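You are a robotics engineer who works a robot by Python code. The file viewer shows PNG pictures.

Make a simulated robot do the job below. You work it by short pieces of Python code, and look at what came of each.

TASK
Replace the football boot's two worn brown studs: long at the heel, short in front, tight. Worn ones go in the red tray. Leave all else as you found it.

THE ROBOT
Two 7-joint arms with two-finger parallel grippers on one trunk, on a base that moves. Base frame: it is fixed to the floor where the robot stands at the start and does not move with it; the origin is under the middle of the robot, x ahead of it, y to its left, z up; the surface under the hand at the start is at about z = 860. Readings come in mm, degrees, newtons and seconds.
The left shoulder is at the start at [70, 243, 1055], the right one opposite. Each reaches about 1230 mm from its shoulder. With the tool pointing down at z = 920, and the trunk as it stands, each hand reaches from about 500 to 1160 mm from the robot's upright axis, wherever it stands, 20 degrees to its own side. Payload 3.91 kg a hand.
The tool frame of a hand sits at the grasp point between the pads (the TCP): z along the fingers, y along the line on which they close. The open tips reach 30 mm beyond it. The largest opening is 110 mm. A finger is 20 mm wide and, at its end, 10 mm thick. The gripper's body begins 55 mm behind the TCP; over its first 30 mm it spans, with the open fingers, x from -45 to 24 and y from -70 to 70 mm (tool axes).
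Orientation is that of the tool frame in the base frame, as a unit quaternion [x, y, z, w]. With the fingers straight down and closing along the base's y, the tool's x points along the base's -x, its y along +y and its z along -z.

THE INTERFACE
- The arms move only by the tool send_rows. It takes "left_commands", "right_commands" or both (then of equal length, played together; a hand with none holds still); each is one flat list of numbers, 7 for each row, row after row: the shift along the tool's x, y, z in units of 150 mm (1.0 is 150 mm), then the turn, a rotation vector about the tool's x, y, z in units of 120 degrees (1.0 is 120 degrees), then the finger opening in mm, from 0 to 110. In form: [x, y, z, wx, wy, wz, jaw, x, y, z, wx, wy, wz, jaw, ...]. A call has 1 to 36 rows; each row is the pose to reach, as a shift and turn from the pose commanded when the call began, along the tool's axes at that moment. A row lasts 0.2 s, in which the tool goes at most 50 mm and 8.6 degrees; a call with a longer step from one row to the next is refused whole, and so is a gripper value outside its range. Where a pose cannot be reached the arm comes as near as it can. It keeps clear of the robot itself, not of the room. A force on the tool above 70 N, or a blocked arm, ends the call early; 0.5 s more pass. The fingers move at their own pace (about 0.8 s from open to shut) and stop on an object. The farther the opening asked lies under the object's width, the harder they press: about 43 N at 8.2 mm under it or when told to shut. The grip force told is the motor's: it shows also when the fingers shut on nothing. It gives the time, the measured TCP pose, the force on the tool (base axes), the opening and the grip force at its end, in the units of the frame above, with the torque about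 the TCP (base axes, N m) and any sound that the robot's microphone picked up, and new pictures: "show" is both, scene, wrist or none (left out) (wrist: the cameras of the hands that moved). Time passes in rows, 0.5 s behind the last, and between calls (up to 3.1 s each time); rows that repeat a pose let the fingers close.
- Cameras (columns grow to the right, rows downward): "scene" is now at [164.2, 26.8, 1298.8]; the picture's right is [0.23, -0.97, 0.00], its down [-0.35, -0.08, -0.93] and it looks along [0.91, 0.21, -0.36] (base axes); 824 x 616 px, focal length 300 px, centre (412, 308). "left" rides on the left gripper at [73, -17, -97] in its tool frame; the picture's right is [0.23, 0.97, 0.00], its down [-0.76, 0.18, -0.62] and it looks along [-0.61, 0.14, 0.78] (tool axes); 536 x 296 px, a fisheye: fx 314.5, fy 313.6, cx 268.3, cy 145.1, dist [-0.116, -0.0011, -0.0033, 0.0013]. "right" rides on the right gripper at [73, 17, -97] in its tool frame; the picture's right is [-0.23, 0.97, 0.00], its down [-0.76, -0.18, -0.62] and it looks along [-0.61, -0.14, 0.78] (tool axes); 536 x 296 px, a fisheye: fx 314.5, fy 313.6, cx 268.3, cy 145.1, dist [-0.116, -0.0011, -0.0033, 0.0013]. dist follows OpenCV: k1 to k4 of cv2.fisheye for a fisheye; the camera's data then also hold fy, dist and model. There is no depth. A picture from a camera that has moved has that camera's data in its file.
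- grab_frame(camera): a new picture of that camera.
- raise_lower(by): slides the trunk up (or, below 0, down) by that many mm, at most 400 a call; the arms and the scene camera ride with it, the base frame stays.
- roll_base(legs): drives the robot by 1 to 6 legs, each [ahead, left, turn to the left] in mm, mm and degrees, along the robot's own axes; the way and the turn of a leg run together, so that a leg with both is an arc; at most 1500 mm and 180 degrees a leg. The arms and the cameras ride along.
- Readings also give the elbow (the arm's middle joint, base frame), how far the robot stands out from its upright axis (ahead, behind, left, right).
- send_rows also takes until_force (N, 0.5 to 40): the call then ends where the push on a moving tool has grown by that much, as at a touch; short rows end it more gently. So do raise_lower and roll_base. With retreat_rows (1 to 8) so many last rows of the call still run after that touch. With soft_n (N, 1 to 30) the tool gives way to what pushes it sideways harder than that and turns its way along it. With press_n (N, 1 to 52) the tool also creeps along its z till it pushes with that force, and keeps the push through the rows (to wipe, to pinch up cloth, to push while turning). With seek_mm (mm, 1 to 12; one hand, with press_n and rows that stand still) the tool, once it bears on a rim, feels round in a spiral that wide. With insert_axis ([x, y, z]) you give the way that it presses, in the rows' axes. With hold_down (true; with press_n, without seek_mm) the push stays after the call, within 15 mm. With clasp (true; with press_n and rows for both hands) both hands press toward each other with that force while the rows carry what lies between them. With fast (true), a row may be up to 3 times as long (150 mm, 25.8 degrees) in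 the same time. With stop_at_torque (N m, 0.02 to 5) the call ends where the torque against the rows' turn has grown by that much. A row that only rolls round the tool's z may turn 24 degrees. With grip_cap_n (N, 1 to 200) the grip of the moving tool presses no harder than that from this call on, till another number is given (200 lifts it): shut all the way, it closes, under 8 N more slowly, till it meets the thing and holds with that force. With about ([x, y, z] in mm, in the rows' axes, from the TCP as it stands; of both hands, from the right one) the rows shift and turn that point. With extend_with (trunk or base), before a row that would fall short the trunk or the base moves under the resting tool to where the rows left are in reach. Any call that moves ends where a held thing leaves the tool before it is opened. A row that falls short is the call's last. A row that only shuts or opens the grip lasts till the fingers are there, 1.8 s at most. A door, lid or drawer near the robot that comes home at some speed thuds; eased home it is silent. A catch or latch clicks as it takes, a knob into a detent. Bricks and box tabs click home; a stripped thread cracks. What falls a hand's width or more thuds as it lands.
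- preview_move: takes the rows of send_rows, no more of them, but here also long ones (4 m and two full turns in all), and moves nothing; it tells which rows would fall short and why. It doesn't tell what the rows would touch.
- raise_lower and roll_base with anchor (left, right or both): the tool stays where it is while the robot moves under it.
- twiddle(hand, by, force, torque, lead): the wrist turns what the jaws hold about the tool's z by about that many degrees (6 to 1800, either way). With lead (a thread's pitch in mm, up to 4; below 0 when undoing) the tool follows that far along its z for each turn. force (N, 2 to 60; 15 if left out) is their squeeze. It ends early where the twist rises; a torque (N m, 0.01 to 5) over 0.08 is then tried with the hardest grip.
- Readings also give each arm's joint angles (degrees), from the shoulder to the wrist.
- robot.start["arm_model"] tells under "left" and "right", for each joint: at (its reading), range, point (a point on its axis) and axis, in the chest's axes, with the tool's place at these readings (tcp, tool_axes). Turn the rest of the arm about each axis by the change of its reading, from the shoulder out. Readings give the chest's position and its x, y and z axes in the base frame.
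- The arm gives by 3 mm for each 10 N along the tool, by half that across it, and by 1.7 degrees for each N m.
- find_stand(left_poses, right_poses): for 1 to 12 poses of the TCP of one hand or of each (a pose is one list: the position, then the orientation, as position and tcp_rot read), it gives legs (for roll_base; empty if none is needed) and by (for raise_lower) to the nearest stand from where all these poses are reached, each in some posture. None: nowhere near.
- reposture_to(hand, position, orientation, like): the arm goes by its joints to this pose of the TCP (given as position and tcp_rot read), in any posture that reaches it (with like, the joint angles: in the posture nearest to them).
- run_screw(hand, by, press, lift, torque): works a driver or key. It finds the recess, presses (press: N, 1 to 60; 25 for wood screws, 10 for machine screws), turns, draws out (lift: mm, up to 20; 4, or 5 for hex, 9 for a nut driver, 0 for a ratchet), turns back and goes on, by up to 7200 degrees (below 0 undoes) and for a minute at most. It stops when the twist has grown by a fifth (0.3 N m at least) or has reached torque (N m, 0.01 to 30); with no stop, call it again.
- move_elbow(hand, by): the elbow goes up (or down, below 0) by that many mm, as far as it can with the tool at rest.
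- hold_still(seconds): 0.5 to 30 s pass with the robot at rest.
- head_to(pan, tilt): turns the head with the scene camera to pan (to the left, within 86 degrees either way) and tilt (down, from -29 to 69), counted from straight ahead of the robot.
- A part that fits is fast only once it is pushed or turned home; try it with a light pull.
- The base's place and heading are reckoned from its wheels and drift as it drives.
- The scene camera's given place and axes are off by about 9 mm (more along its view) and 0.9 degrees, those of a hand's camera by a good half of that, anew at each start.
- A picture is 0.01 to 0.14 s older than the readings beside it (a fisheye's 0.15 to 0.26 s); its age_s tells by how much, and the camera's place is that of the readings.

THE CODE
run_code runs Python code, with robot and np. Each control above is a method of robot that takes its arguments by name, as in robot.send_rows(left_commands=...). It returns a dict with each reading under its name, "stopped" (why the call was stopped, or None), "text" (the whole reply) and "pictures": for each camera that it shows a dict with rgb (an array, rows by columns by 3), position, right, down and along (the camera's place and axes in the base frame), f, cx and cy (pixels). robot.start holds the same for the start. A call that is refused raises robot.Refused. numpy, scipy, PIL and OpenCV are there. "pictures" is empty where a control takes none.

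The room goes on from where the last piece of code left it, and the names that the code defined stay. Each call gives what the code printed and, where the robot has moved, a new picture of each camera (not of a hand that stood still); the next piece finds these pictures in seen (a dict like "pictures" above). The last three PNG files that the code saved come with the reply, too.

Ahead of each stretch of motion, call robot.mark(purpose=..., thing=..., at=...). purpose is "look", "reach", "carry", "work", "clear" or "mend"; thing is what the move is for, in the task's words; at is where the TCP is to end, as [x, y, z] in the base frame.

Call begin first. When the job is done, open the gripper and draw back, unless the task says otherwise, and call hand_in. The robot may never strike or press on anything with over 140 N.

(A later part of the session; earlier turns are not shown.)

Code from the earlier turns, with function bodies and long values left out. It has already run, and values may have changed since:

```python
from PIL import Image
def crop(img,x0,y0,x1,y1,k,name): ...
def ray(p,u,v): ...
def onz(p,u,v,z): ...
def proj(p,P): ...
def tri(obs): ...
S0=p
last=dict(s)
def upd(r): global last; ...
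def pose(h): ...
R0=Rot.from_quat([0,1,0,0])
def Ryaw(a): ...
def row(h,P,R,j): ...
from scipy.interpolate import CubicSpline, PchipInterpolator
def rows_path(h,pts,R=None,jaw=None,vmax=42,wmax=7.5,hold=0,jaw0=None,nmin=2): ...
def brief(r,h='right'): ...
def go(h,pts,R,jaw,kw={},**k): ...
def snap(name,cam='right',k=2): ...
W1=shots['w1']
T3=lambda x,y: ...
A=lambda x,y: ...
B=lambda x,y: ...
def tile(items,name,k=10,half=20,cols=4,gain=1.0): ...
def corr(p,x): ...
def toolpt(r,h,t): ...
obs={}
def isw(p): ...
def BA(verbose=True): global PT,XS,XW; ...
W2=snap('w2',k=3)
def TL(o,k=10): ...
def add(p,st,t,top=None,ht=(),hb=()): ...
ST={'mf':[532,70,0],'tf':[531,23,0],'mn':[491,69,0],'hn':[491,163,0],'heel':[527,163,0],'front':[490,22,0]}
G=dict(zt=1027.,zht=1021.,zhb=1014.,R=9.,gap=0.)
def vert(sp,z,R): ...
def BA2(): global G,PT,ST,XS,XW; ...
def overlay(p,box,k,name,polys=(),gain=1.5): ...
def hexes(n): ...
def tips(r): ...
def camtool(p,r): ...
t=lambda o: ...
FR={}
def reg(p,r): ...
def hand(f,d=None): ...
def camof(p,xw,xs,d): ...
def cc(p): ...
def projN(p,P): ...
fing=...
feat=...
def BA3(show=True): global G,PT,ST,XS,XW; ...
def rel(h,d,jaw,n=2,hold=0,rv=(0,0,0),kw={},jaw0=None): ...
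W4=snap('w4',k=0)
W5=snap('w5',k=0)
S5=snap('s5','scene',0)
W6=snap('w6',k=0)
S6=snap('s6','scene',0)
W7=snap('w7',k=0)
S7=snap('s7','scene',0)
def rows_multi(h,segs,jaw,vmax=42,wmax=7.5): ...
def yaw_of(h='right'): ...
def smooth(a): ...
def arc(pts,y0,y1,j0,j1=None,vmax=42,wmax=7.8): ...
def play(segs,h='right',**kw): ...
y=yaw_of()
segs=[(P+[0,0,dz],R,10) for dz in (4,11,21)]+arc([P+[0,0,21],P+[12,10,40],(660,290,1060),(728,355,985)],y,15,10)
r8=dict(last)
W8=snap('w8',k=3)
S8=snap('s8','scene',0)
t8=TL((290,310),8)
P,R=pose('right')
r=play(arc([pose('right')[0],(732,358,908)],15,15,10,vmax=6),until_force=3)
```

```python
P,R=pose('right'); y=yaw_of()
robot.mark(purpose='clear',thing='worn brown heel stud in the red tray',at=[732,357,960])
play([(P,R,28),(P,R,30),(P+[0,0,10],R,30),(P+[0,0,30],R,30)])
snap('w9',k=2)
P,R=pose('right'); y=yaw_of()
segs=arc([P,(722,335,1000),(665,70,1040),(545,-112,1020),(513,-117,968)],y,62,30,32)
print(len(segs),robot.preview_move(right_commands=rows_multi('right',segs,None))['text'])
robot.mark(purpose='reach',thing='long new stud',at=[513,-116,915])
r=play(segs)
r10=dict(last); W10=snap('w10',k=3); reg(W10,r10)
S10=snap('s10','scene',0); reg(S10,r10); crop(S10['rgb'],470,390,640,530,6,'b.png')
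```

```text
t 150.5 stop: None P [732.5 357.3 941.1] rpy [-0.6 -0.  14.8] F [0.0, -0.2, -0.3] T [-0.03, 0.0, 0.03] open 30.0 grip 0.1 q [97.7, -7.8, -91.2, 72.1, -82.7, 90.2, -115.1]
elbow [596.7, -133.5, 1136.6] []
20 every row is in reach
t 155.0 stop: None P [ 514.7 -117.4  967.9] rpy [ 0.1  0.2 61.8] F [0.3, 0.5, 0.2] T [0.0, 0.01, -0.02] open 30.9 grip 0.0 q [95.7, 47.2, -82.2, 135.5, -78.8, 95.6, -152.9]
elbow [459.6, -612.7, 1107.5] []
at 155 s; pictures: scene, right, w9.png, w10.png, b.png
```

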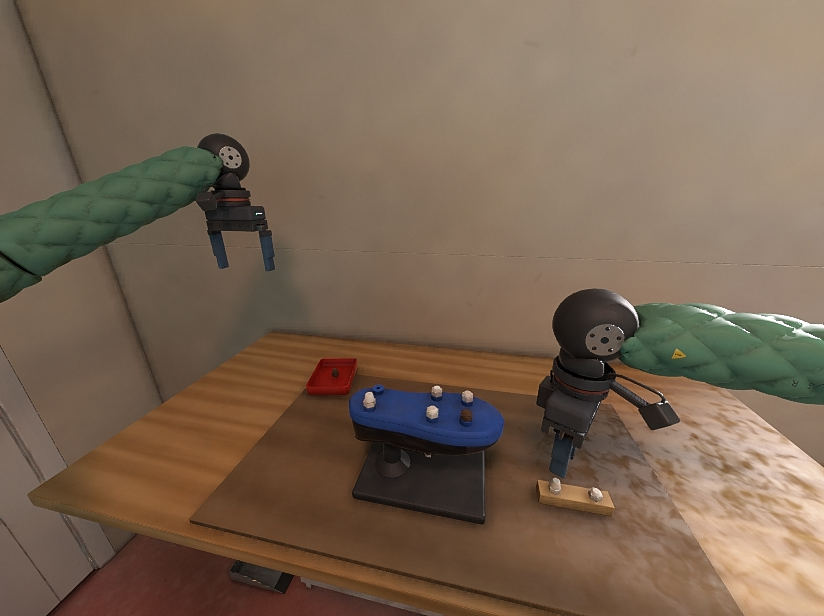

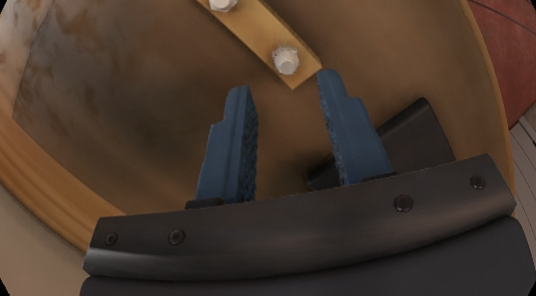

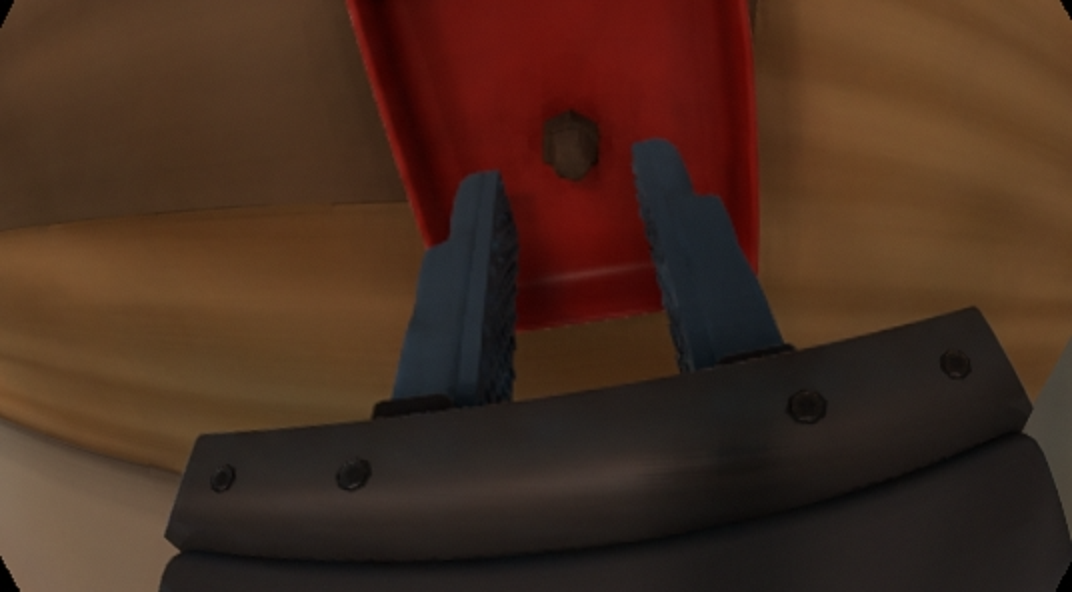

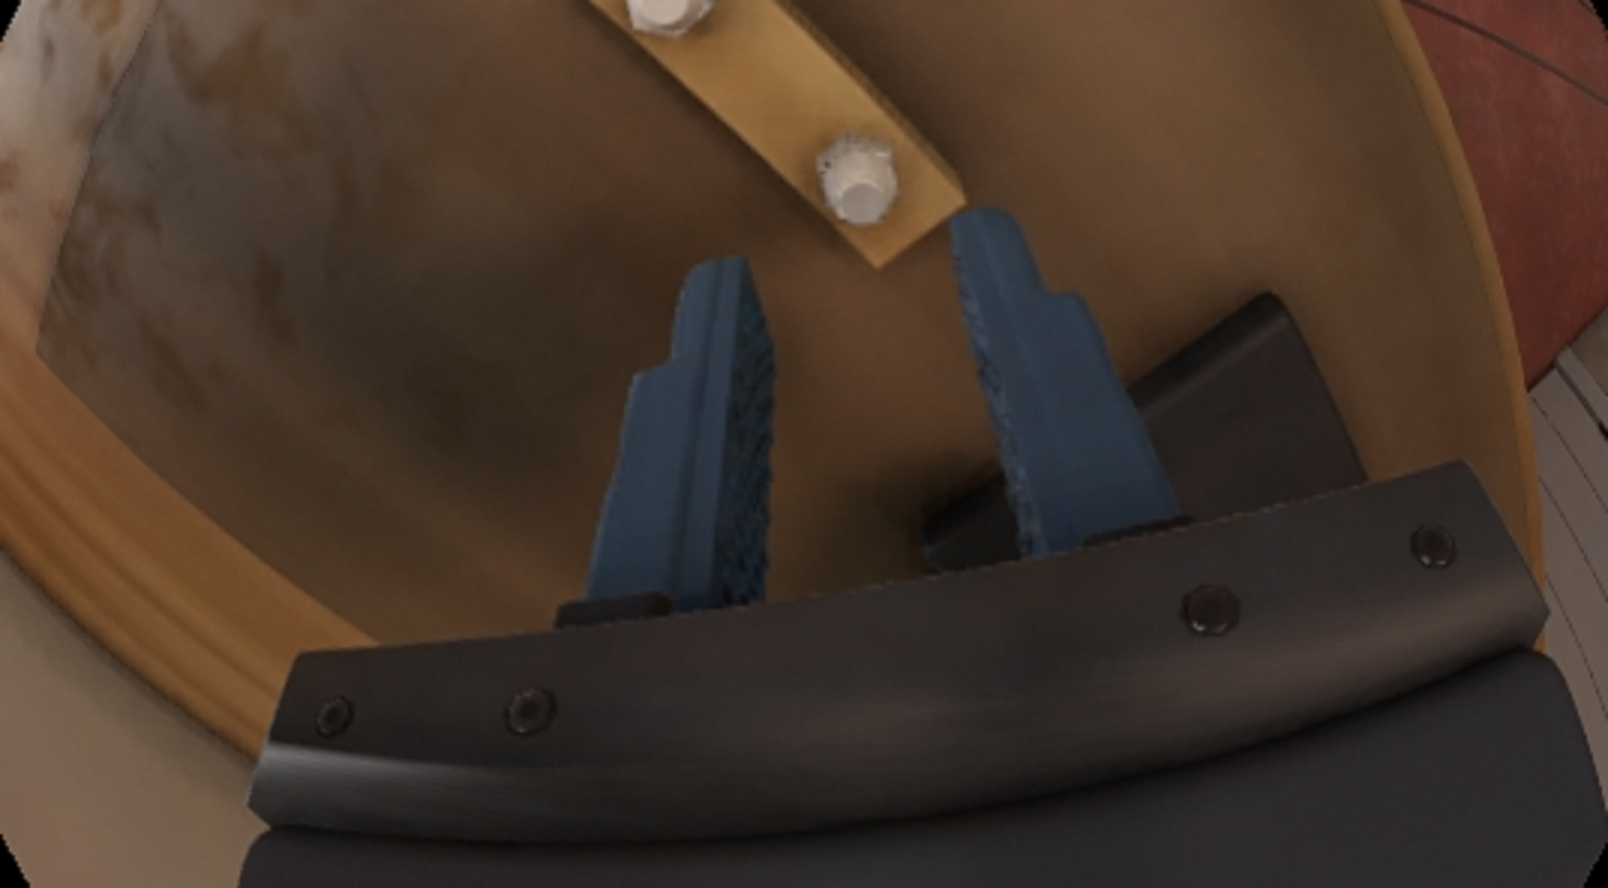

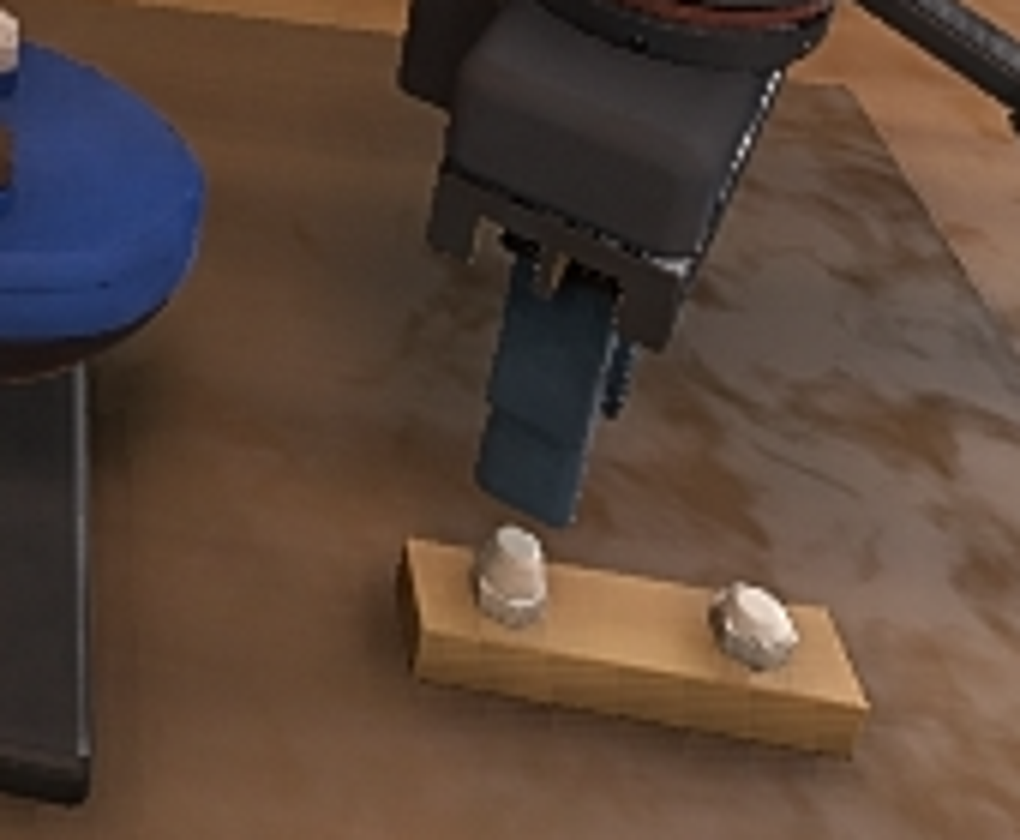

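```python
tile([(W10,T3(857,180)),(W10,T3(670,55)),(W10,T3(920,235)),(S10,(555,486))],'a.png',k=16,half=22,cols=2,gain=1.2)
```

```text
tile origin 263 38
tile origin 201 -4
tile origin 284 56
tile origin 533 464
at 155 s; pictures: a.png
```

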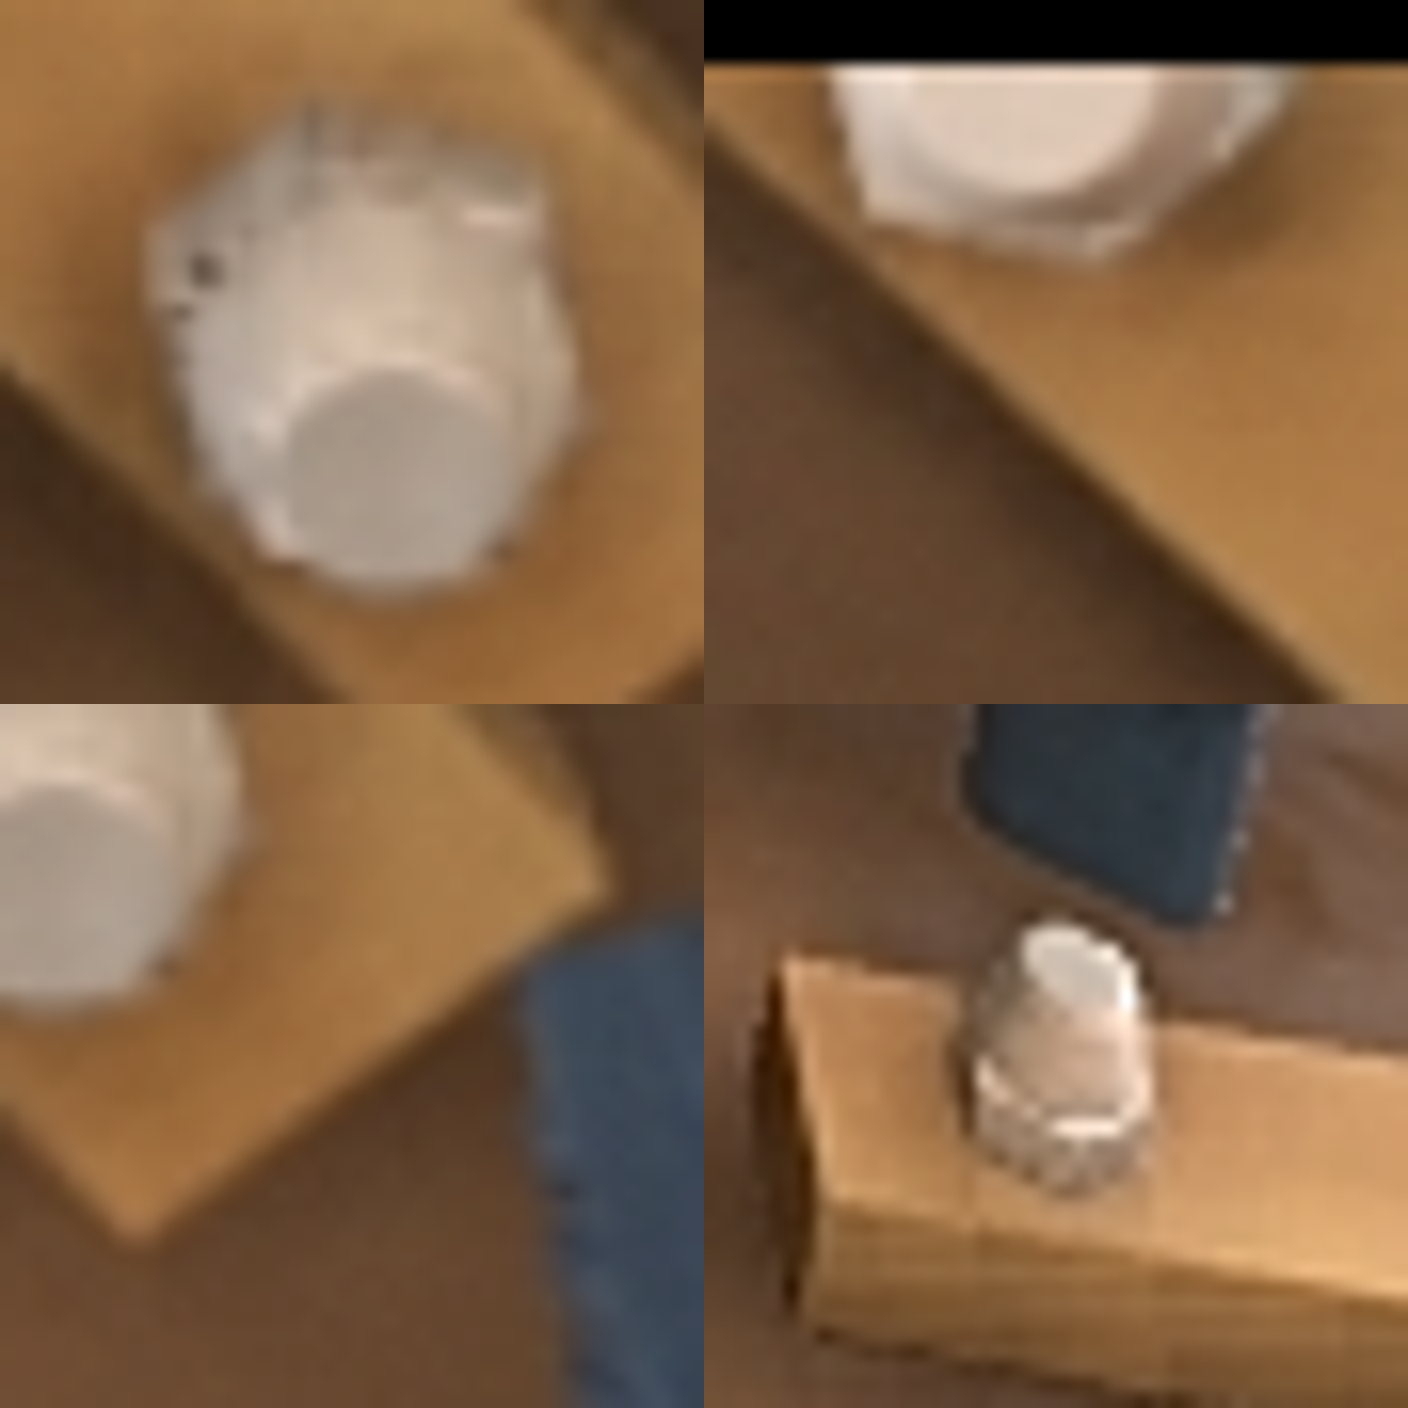

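```python
t=lambda o:TL(o,16)
for n in ['long top','short top']: obs.pop(n,None)
ST['long']=np.array([513.2,-116,2.]); ST['short']=np.array([515,-172,2.])
G.update(ztl=904.5,zts=895.6,rzht=891.5,rzhb=884.)
add(W10,'long',t((263,38)),(395,478),[(585,420),(205,492)],[(315,97),(540,158),(148,235)])
add(W10,'short',t((201,-4)),None,[(165,215),(400,265)])
feat+=[(W1,'long','top',(114.25,41.05)),(W1,'short','top',(86.55,54.75)),(W2,'short','top',T3(134,270)),(S0,'long','top',B(298,212)),(S0,'short','top',B(615,298)),
  (S10,'long','top',t((533,464))(378,268)),(S10,'long','hb',t((533,464))(365,490)),(S10,'short','top',TL((470,390),6)(758,607))]
obs['rack BL']=[(W10,t((284,56))(138,548)),(S10,t((533,464))(80,250)),(S0,B(152,208))]
obs['rack FL']=[(W10,t((284,56))(612,185)),(S10,t((533,464))(128,495)),(S0,B(178,337)),(W1,T3(394,61))]
obs['mat BR'].append((W10,T3(38,352)))
fing+=[(W10,W10,1,1,t((284,56))(525,265))]
for p_ in [W4,W5,W6,W7,W8,S5,S6,S7,S8]: FR.pop(id(p_),None)
BA3()
overlay(W10,(255,25,315,85),14,'a.png',[(vert(ST['long'],G['rzht'],G['R']),'yellow'),(vert(ST['long'],G['rzhb'],G['R']),'red')],gain=1.2)
```

```text
k [0.6 0.2] k [-0.3 -1.9] k [0.1 0.3] k [ 0.  -0.2] k [0.4 0.2] k [0.1 0.5] k [ 0.3 -0.2] k [-0.5 -1.1] k [-0.3  1.2] k [-0.   0.3] k [0.2 0. ] k [ 0.  -0.5] k [ 0.3 -0.2] k [-0.5  0.1] k [-0.1  0.4] k [ 0.3 -0.4] k [-0.2 -0.1] k [0.1 0.4] k [-0.4 -0.7] tf ht [ 1.6 -1.1]; heel hb [1.6 0.6]; hn hb [ 0.8 -1.7]; short top [-0.8  1.8]; 
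cost 72.61761588499587 wrist [-9.59, 4.55, -4.04, 0.09, 0.16, -0.14] scene [2.58, 3.65, -15.23, -0.16, -0.05, 0.21]
{'zt': 1027.2, 'zht': 1023.4, 'zhb': 1015.9, 'R': 9.0, 'gap': 0.8, 'fw': 9.1, 'ztl': 904.8, 'zts': 896.5, 'rzht': 892.1, 'rzhb': 886.3}
{'mf': array([532.4,  71.6,   1.6]), 'tf': array([530.8,  24.3,   1.9]), 'mn': array([484.6,  70.2,   1.5]), 'heel': array([526.6, 165.5,   2.6]), 'front': array([488.9,  23.5,   0.2]), 'hn': array([485.9, 164.2,   3.7]), 'long': array([ 513.3, -115. ,    1.8]), 'short': array([ 515. , -170.7,    2. ])}
{'tray FL': array([639.4, 376.6, 903.8]), 'tray FR': array([655.2, 283.4, 907.2]), 'tray BL': array([771.8, 415.8, 895. ]), 'tray BR': array([799.2, 328.6, 888.8]), 'mat BR': array([ 776.7, -284.2,  865.5]), 'table BR': array([ 982.4, -574.4,  865.6]), 'rack BL': array([525.4, -93.2, 886.5]), 'rack FL': array([499.8, -93.5, 885. ])}
hand [ 729.7 -117.9 1179.5] read [ 729.2 -118.3 1180.3] cam [ 730.2 -117.5 1179.1]
hand [ 534.2   80.4 1129.9] read [ 534.3   80.1 1130.1] cam [ 533.8   80.  1130.3]
hand [ 524.4  162.2 1092.7] read [ 524.7  162.8 1092.3] cam [ 523.6  161.7 1092. ]
hand [ 525.5  165.7 1047.7] read [ 525.2  165.2 1047.2] cam [ 525.9  166.6 1048. ]
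hand [ 514.8 -117.1  968.2] read [ 514.7 -117.4  967.9] cam [ 515.1 -116.5  968.5]
at 155 s; pictures: a.png
```

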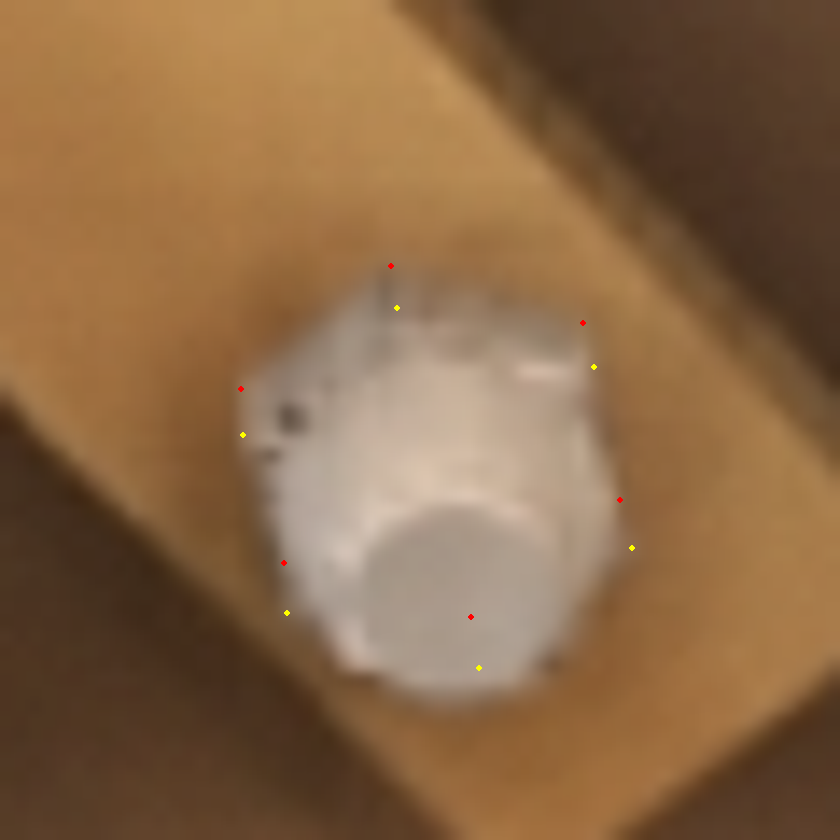

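```python
P,R=pose('right'); H,_=hand(FR[id(W10)])
tgt=np.array([513.3,-115.0,917.5])+(P-H)
segs=arc([P,[tgt[0],tgt[1],945],tgt],61.8,61.8,30,26,vmax=14)
r=play(segs,until_force=5)
r11=dict(last); W11=snap('w11',k=0); reg(W11,r11)
overlay(W11,(225,45,345,155),9,'a.png',[(vert(ST['long'],G['rzht'],G['R']),'yellow'),(vert(ST['long'],G['rzhb'],G['R']),'red')],gain=1.2)
S11=snap('s11','scene',0); crop(S11['rgb'],520,450,600,520,12,'b.png')
```

```text
t 157.4 stop: None P [ 513.7 -116.2  918.4] rpy [ 0.3 -0.2 62. ] F [0.0, -0.3, 0.2] T [-0.04, 0.0, 0.02] open 26.5 grip 0.0 q [92.1, 47.5, -85.2, 136.6, -84.7, 93.0, -152.6]
elbow [460.9, -616.3, 1079.7] []
at 157 s; pictures: scene, right, a.png, b.png
```

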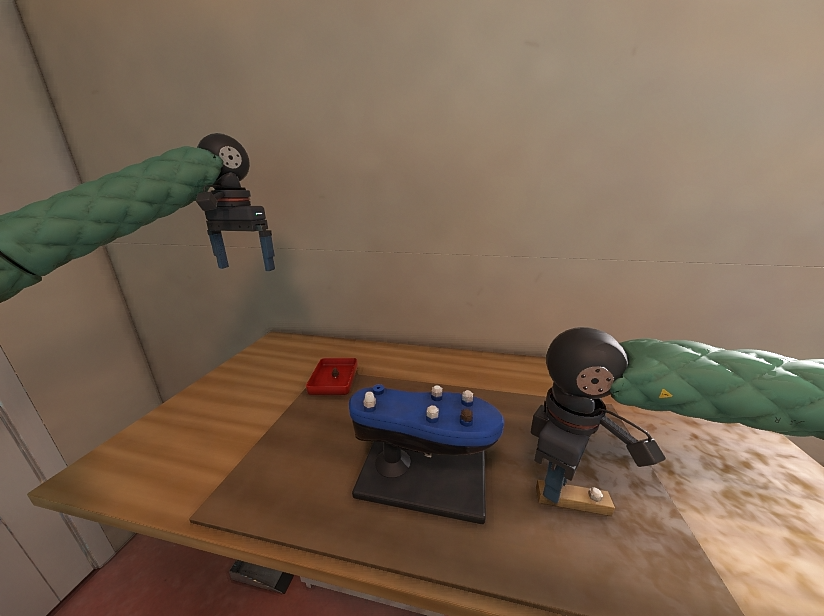

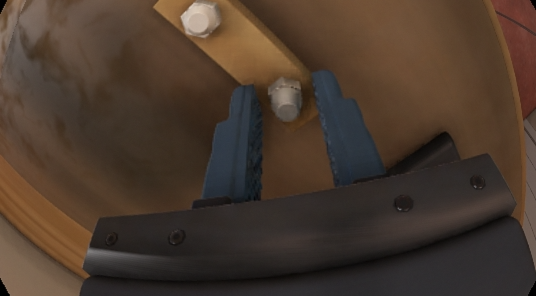

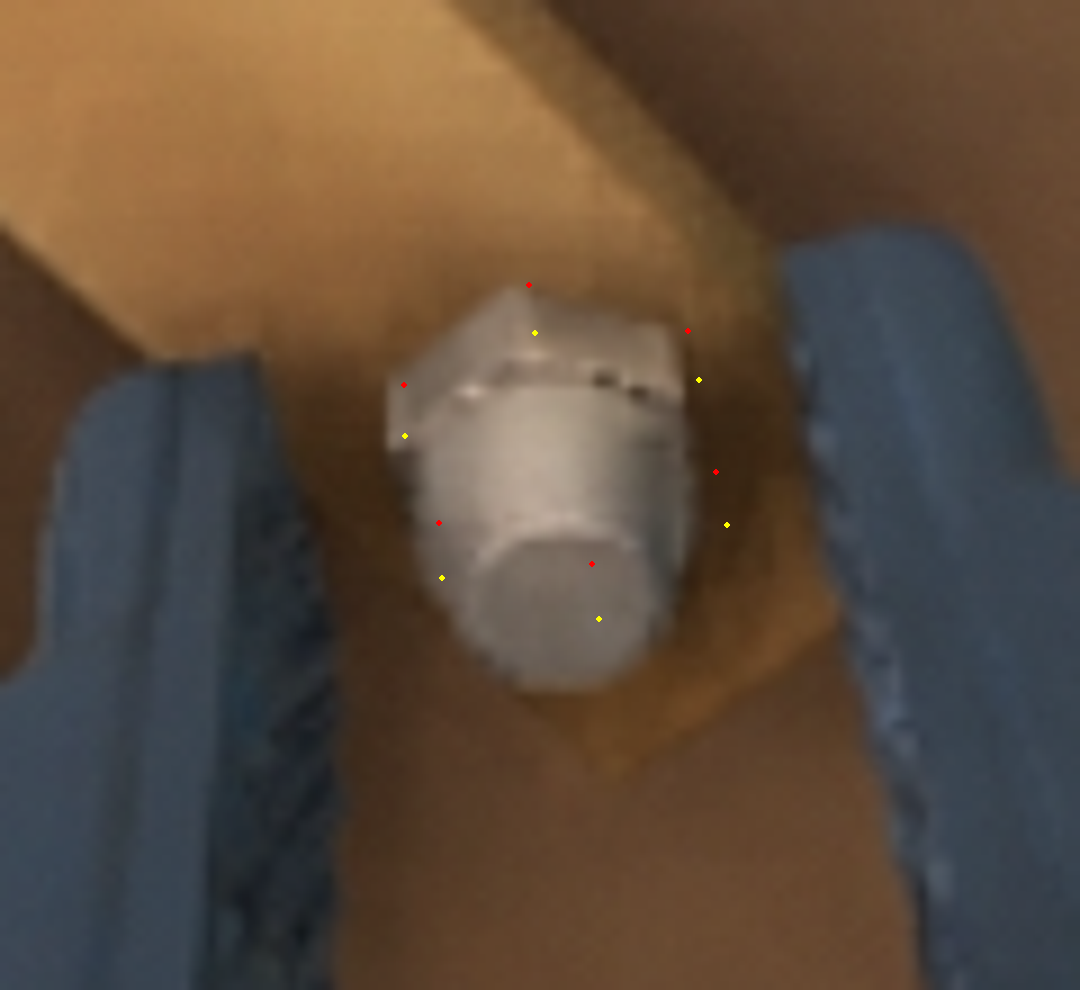

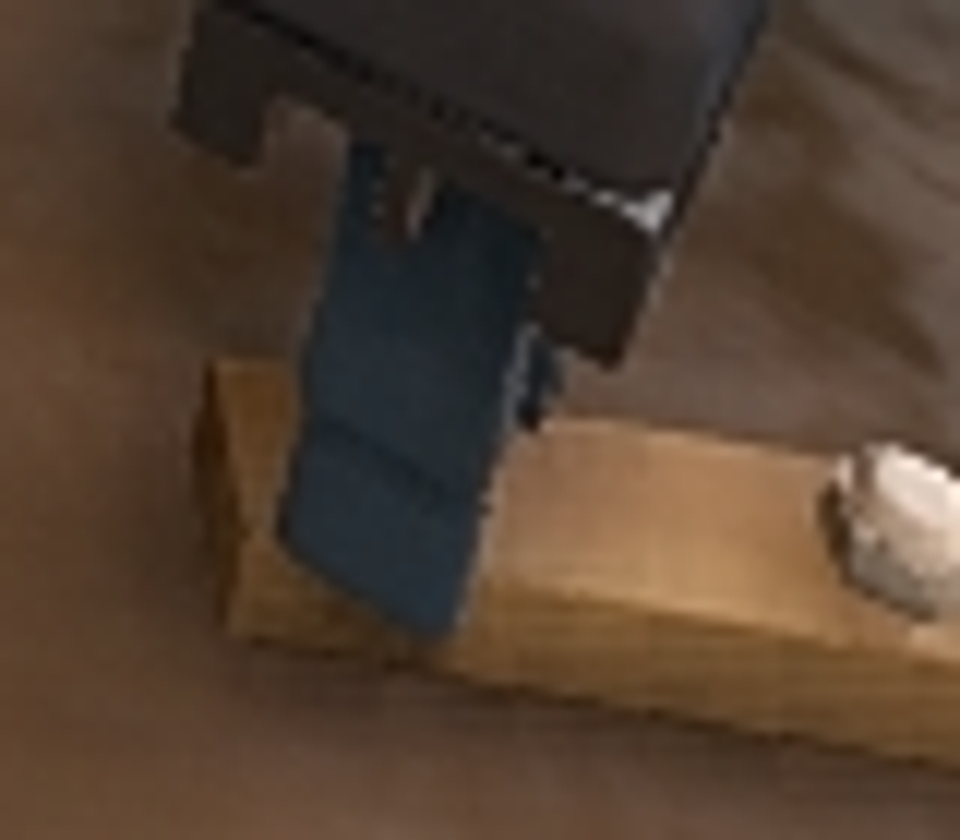

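```python
r=rel('right',(0,0.2,-0.3),8,n=1,hold=3,rv=(-0.2,0.1,0))
print(r.get('right_mean force'))
r12=dict(last); W12=snap('w12',k=0)
robot.mark(purpose='carry',thing='long new stud to the heel socket',at=[526.7,165.4,1055])
r=rel('right',(0,0,18),8,n=3,kw=dict(until_force=8))
W13=snap('w13',k=0)
S13=snap('s13','scene',0); crop(S13['rgb'],520,450,600,520,12,'b.png')
im=Image.new('RGB',(1440,660))
for i,w in enumerate([W12,W13]): im.paste(Image.fromarray(w['rgb']).crop((225,45,345,155)).resize((720,660),Image.BICUBIC),(720*i,0))
im.save('a.png')
```

```text
t 158.3 stop: None P [ 513.3 -116.1  918.2] rpy [ 0.4 -0.1 62. ] F [-1.3, 1.0, 3.0] T [0.06, 0.07, 0.0] open 16.6 grip 40.0 q [92.1, 47.5, -85.2, 136.6, -84.6, 93.0, -152.7]
[-0.68, 0.49, 2.92]
t 159.4 stop: None P [ 513.5 -115.1  935.2] rpy [ 0.3 -0.2 62.1] F [-0.3, 0.2, 0.3] T [-0.02, -0.03, 0.0] open 16.6 grip 39.6 q [93.2, 47.3, -83.9, 136.3, -82.7, 93.9, -152.6]
at 159 s; pictures: scene, right, b.png, a.png
```

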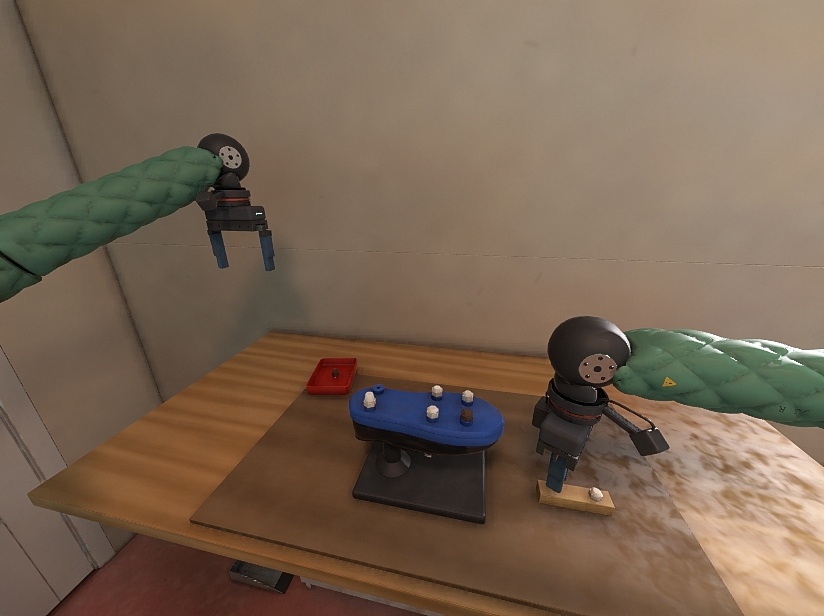

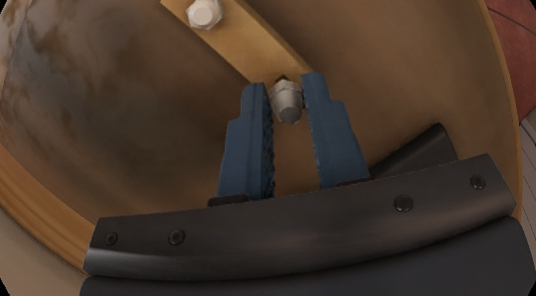

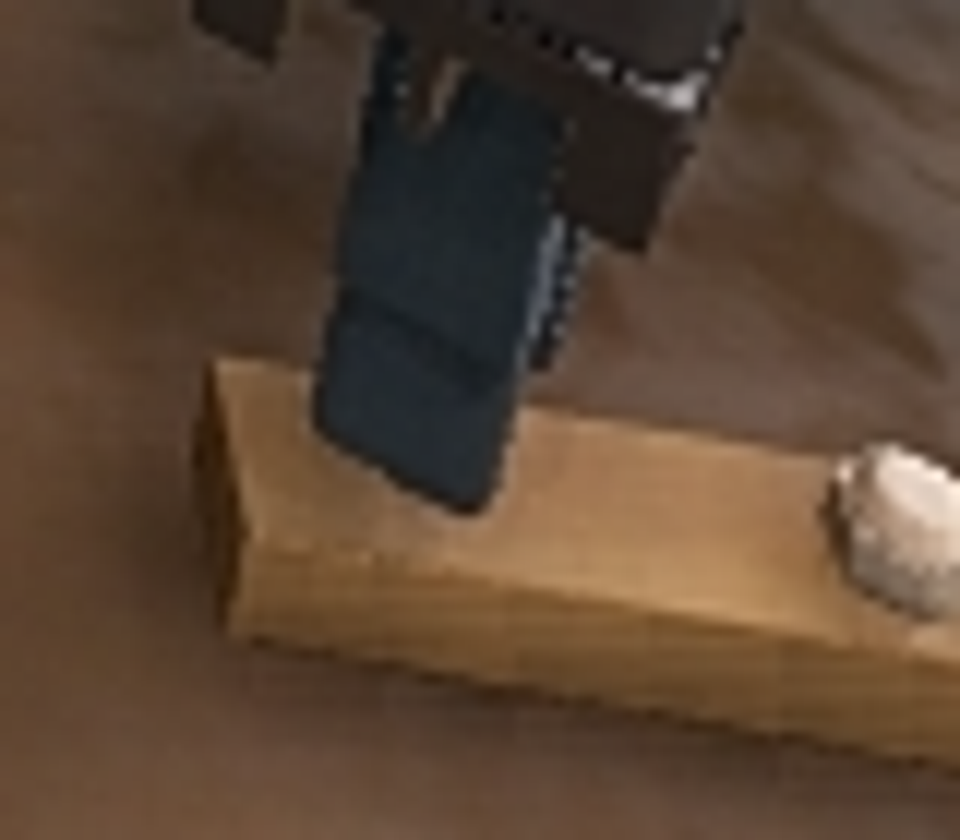

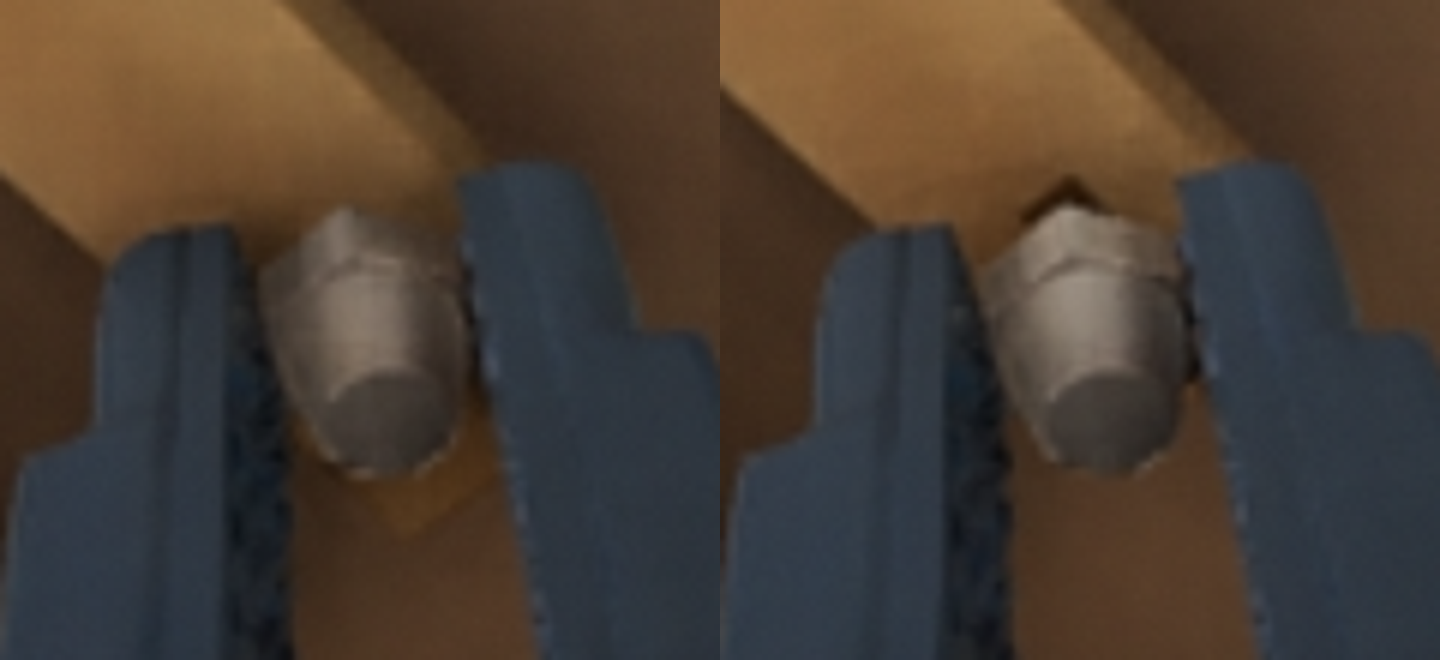

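```python
def avg(cam='right',n=6):
    fs=[robot.grab_frame(camera=cam)['pictures'][cam] for i in range(n)]
    q=dict(fs[0]); q['rgb']=np.mean([f['rgb'].astype(float) for f in fs],0); return q
W13a=avg()
tile([(W11,(286,99)),(W13a,(286,99)),(W12,(286,99)),(W4,(286,99))],'a.png',k=13,half=28,cols=2,gain=1.7)
```

```text
tile origin 258 71
tile origin 258 71
tile origin 258 71
tile origin 258 71
at 159 s; pictures: a.png
```

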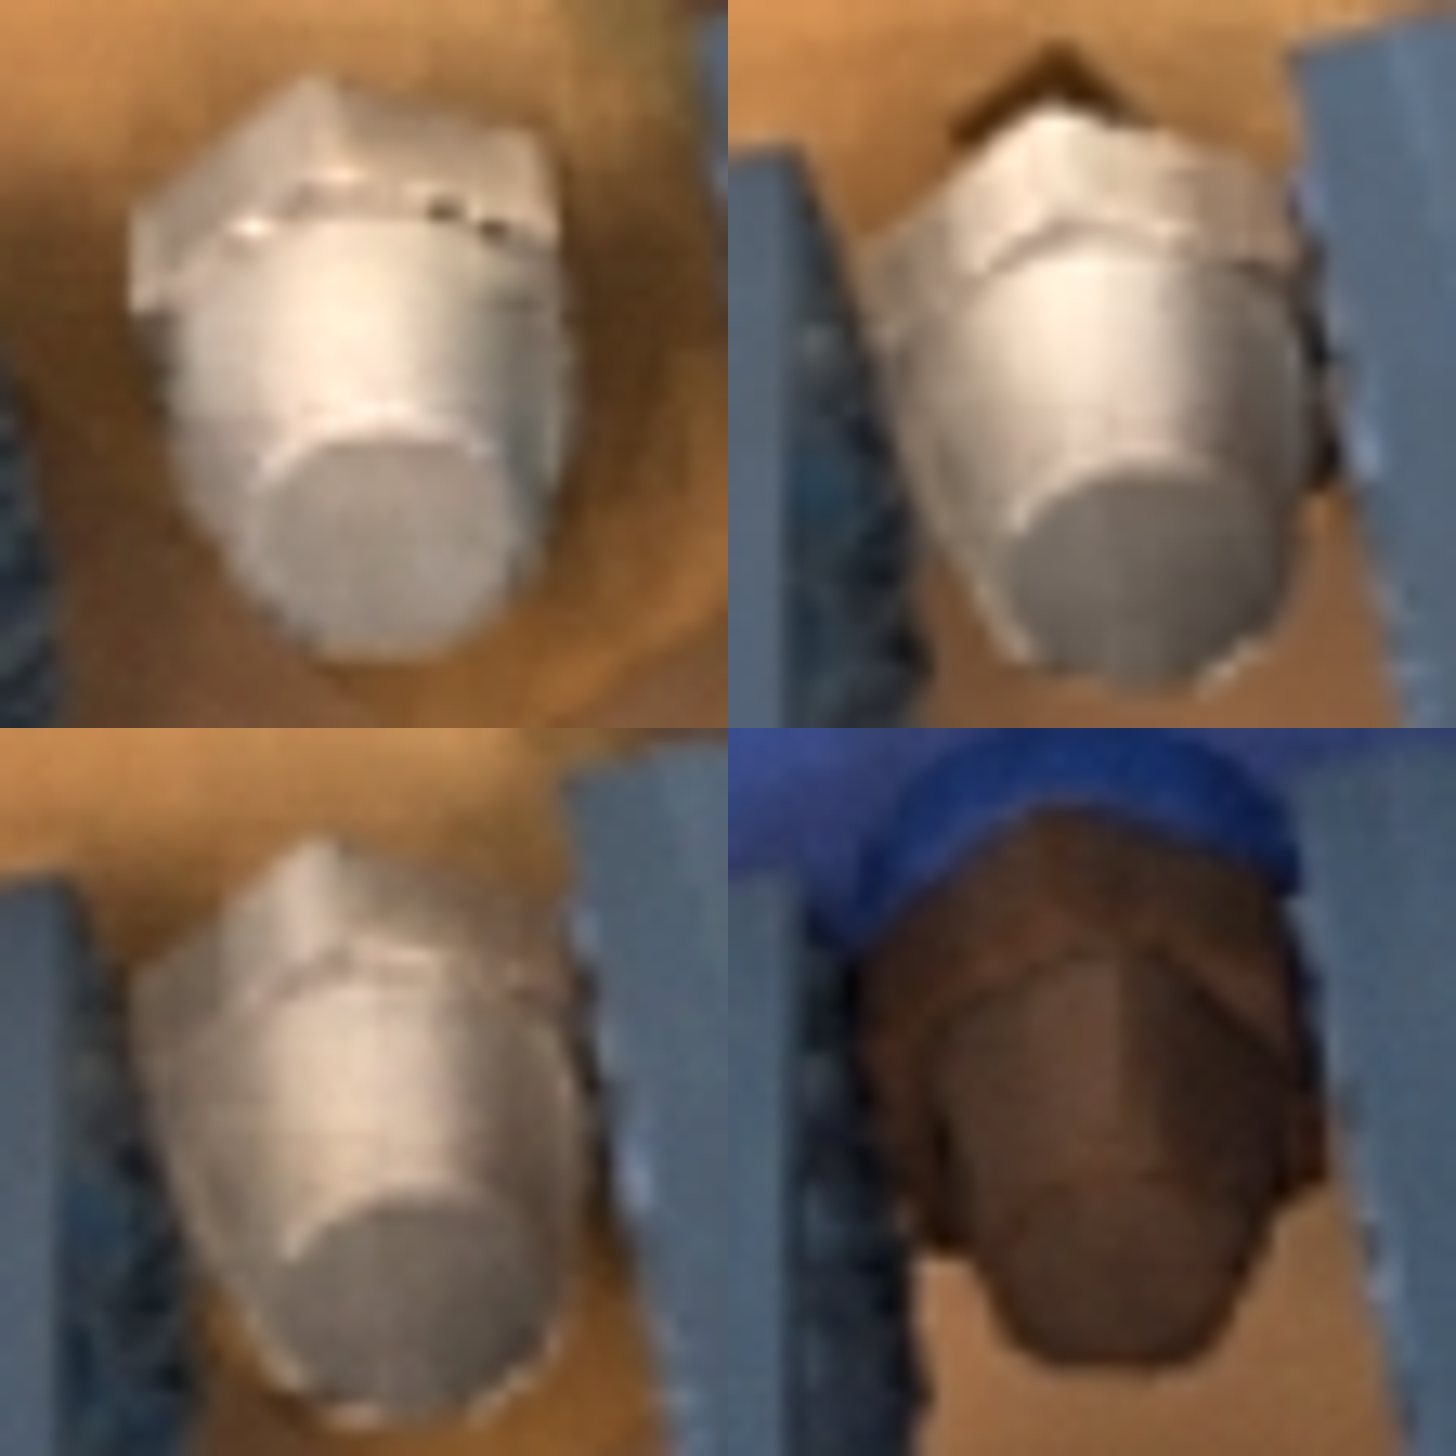

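```python
P,R=pose('right')
segs=arc([P,(514,-113,1015),(519,-55,1083),(525,105,1090),(526.5,163,1075),(526.5,165.1,1063)],62,62,8,vmax=40)
print(len(segs),robot.preview_move(right_commands=rows_multi('right',segs,None))['text'])
r=play(segs+segs[-1:])
r14=dict(last); W14=snap('w14',k=2); reg(W14,r14)
S14=snap('s14','scene',0); reg(S14,r14)
def circ(c,z,R,n=16): a=np.linspace(0,2*np.pi,n,endpoint=False); return np.c_[c[0]+R*np.cos(a),c[1]+R*np.sin(a),np.full(n,z)]
overlay(W14,(225,35,345,145),9,'a.png',[(circ(ST['heel'],G['zhb'],9.3),'red'),(circ(ST['heel'],G['zhb'],2.7,8),'yellow')],gain=1.4)
overlay(S14,(350,355,410,415),16,'b.png',[(circ(ST['heel'],G['zhb'],9.3),'red')])
print(FR[id(W14)]['P'])
```

```text
14 every row is in reach
t 163.3 stop: None P [ 526.6  165.5 1062.9] rpy [ 0.   0.5 62. ] F [0.3, -0.4, 0.6] T [0.02, 0.01, 0.0] open 16.6 grip 39.7 q [104.6, 13.3, -81.5, 113.7, -72.5, 95.0, -139.8]
elbow [586.5, -331.6, 1205.3] []
[ 526.3  166.7 1062.7]
at 163 s; pictures: scene, right, w14.png, a.png, b.png
```

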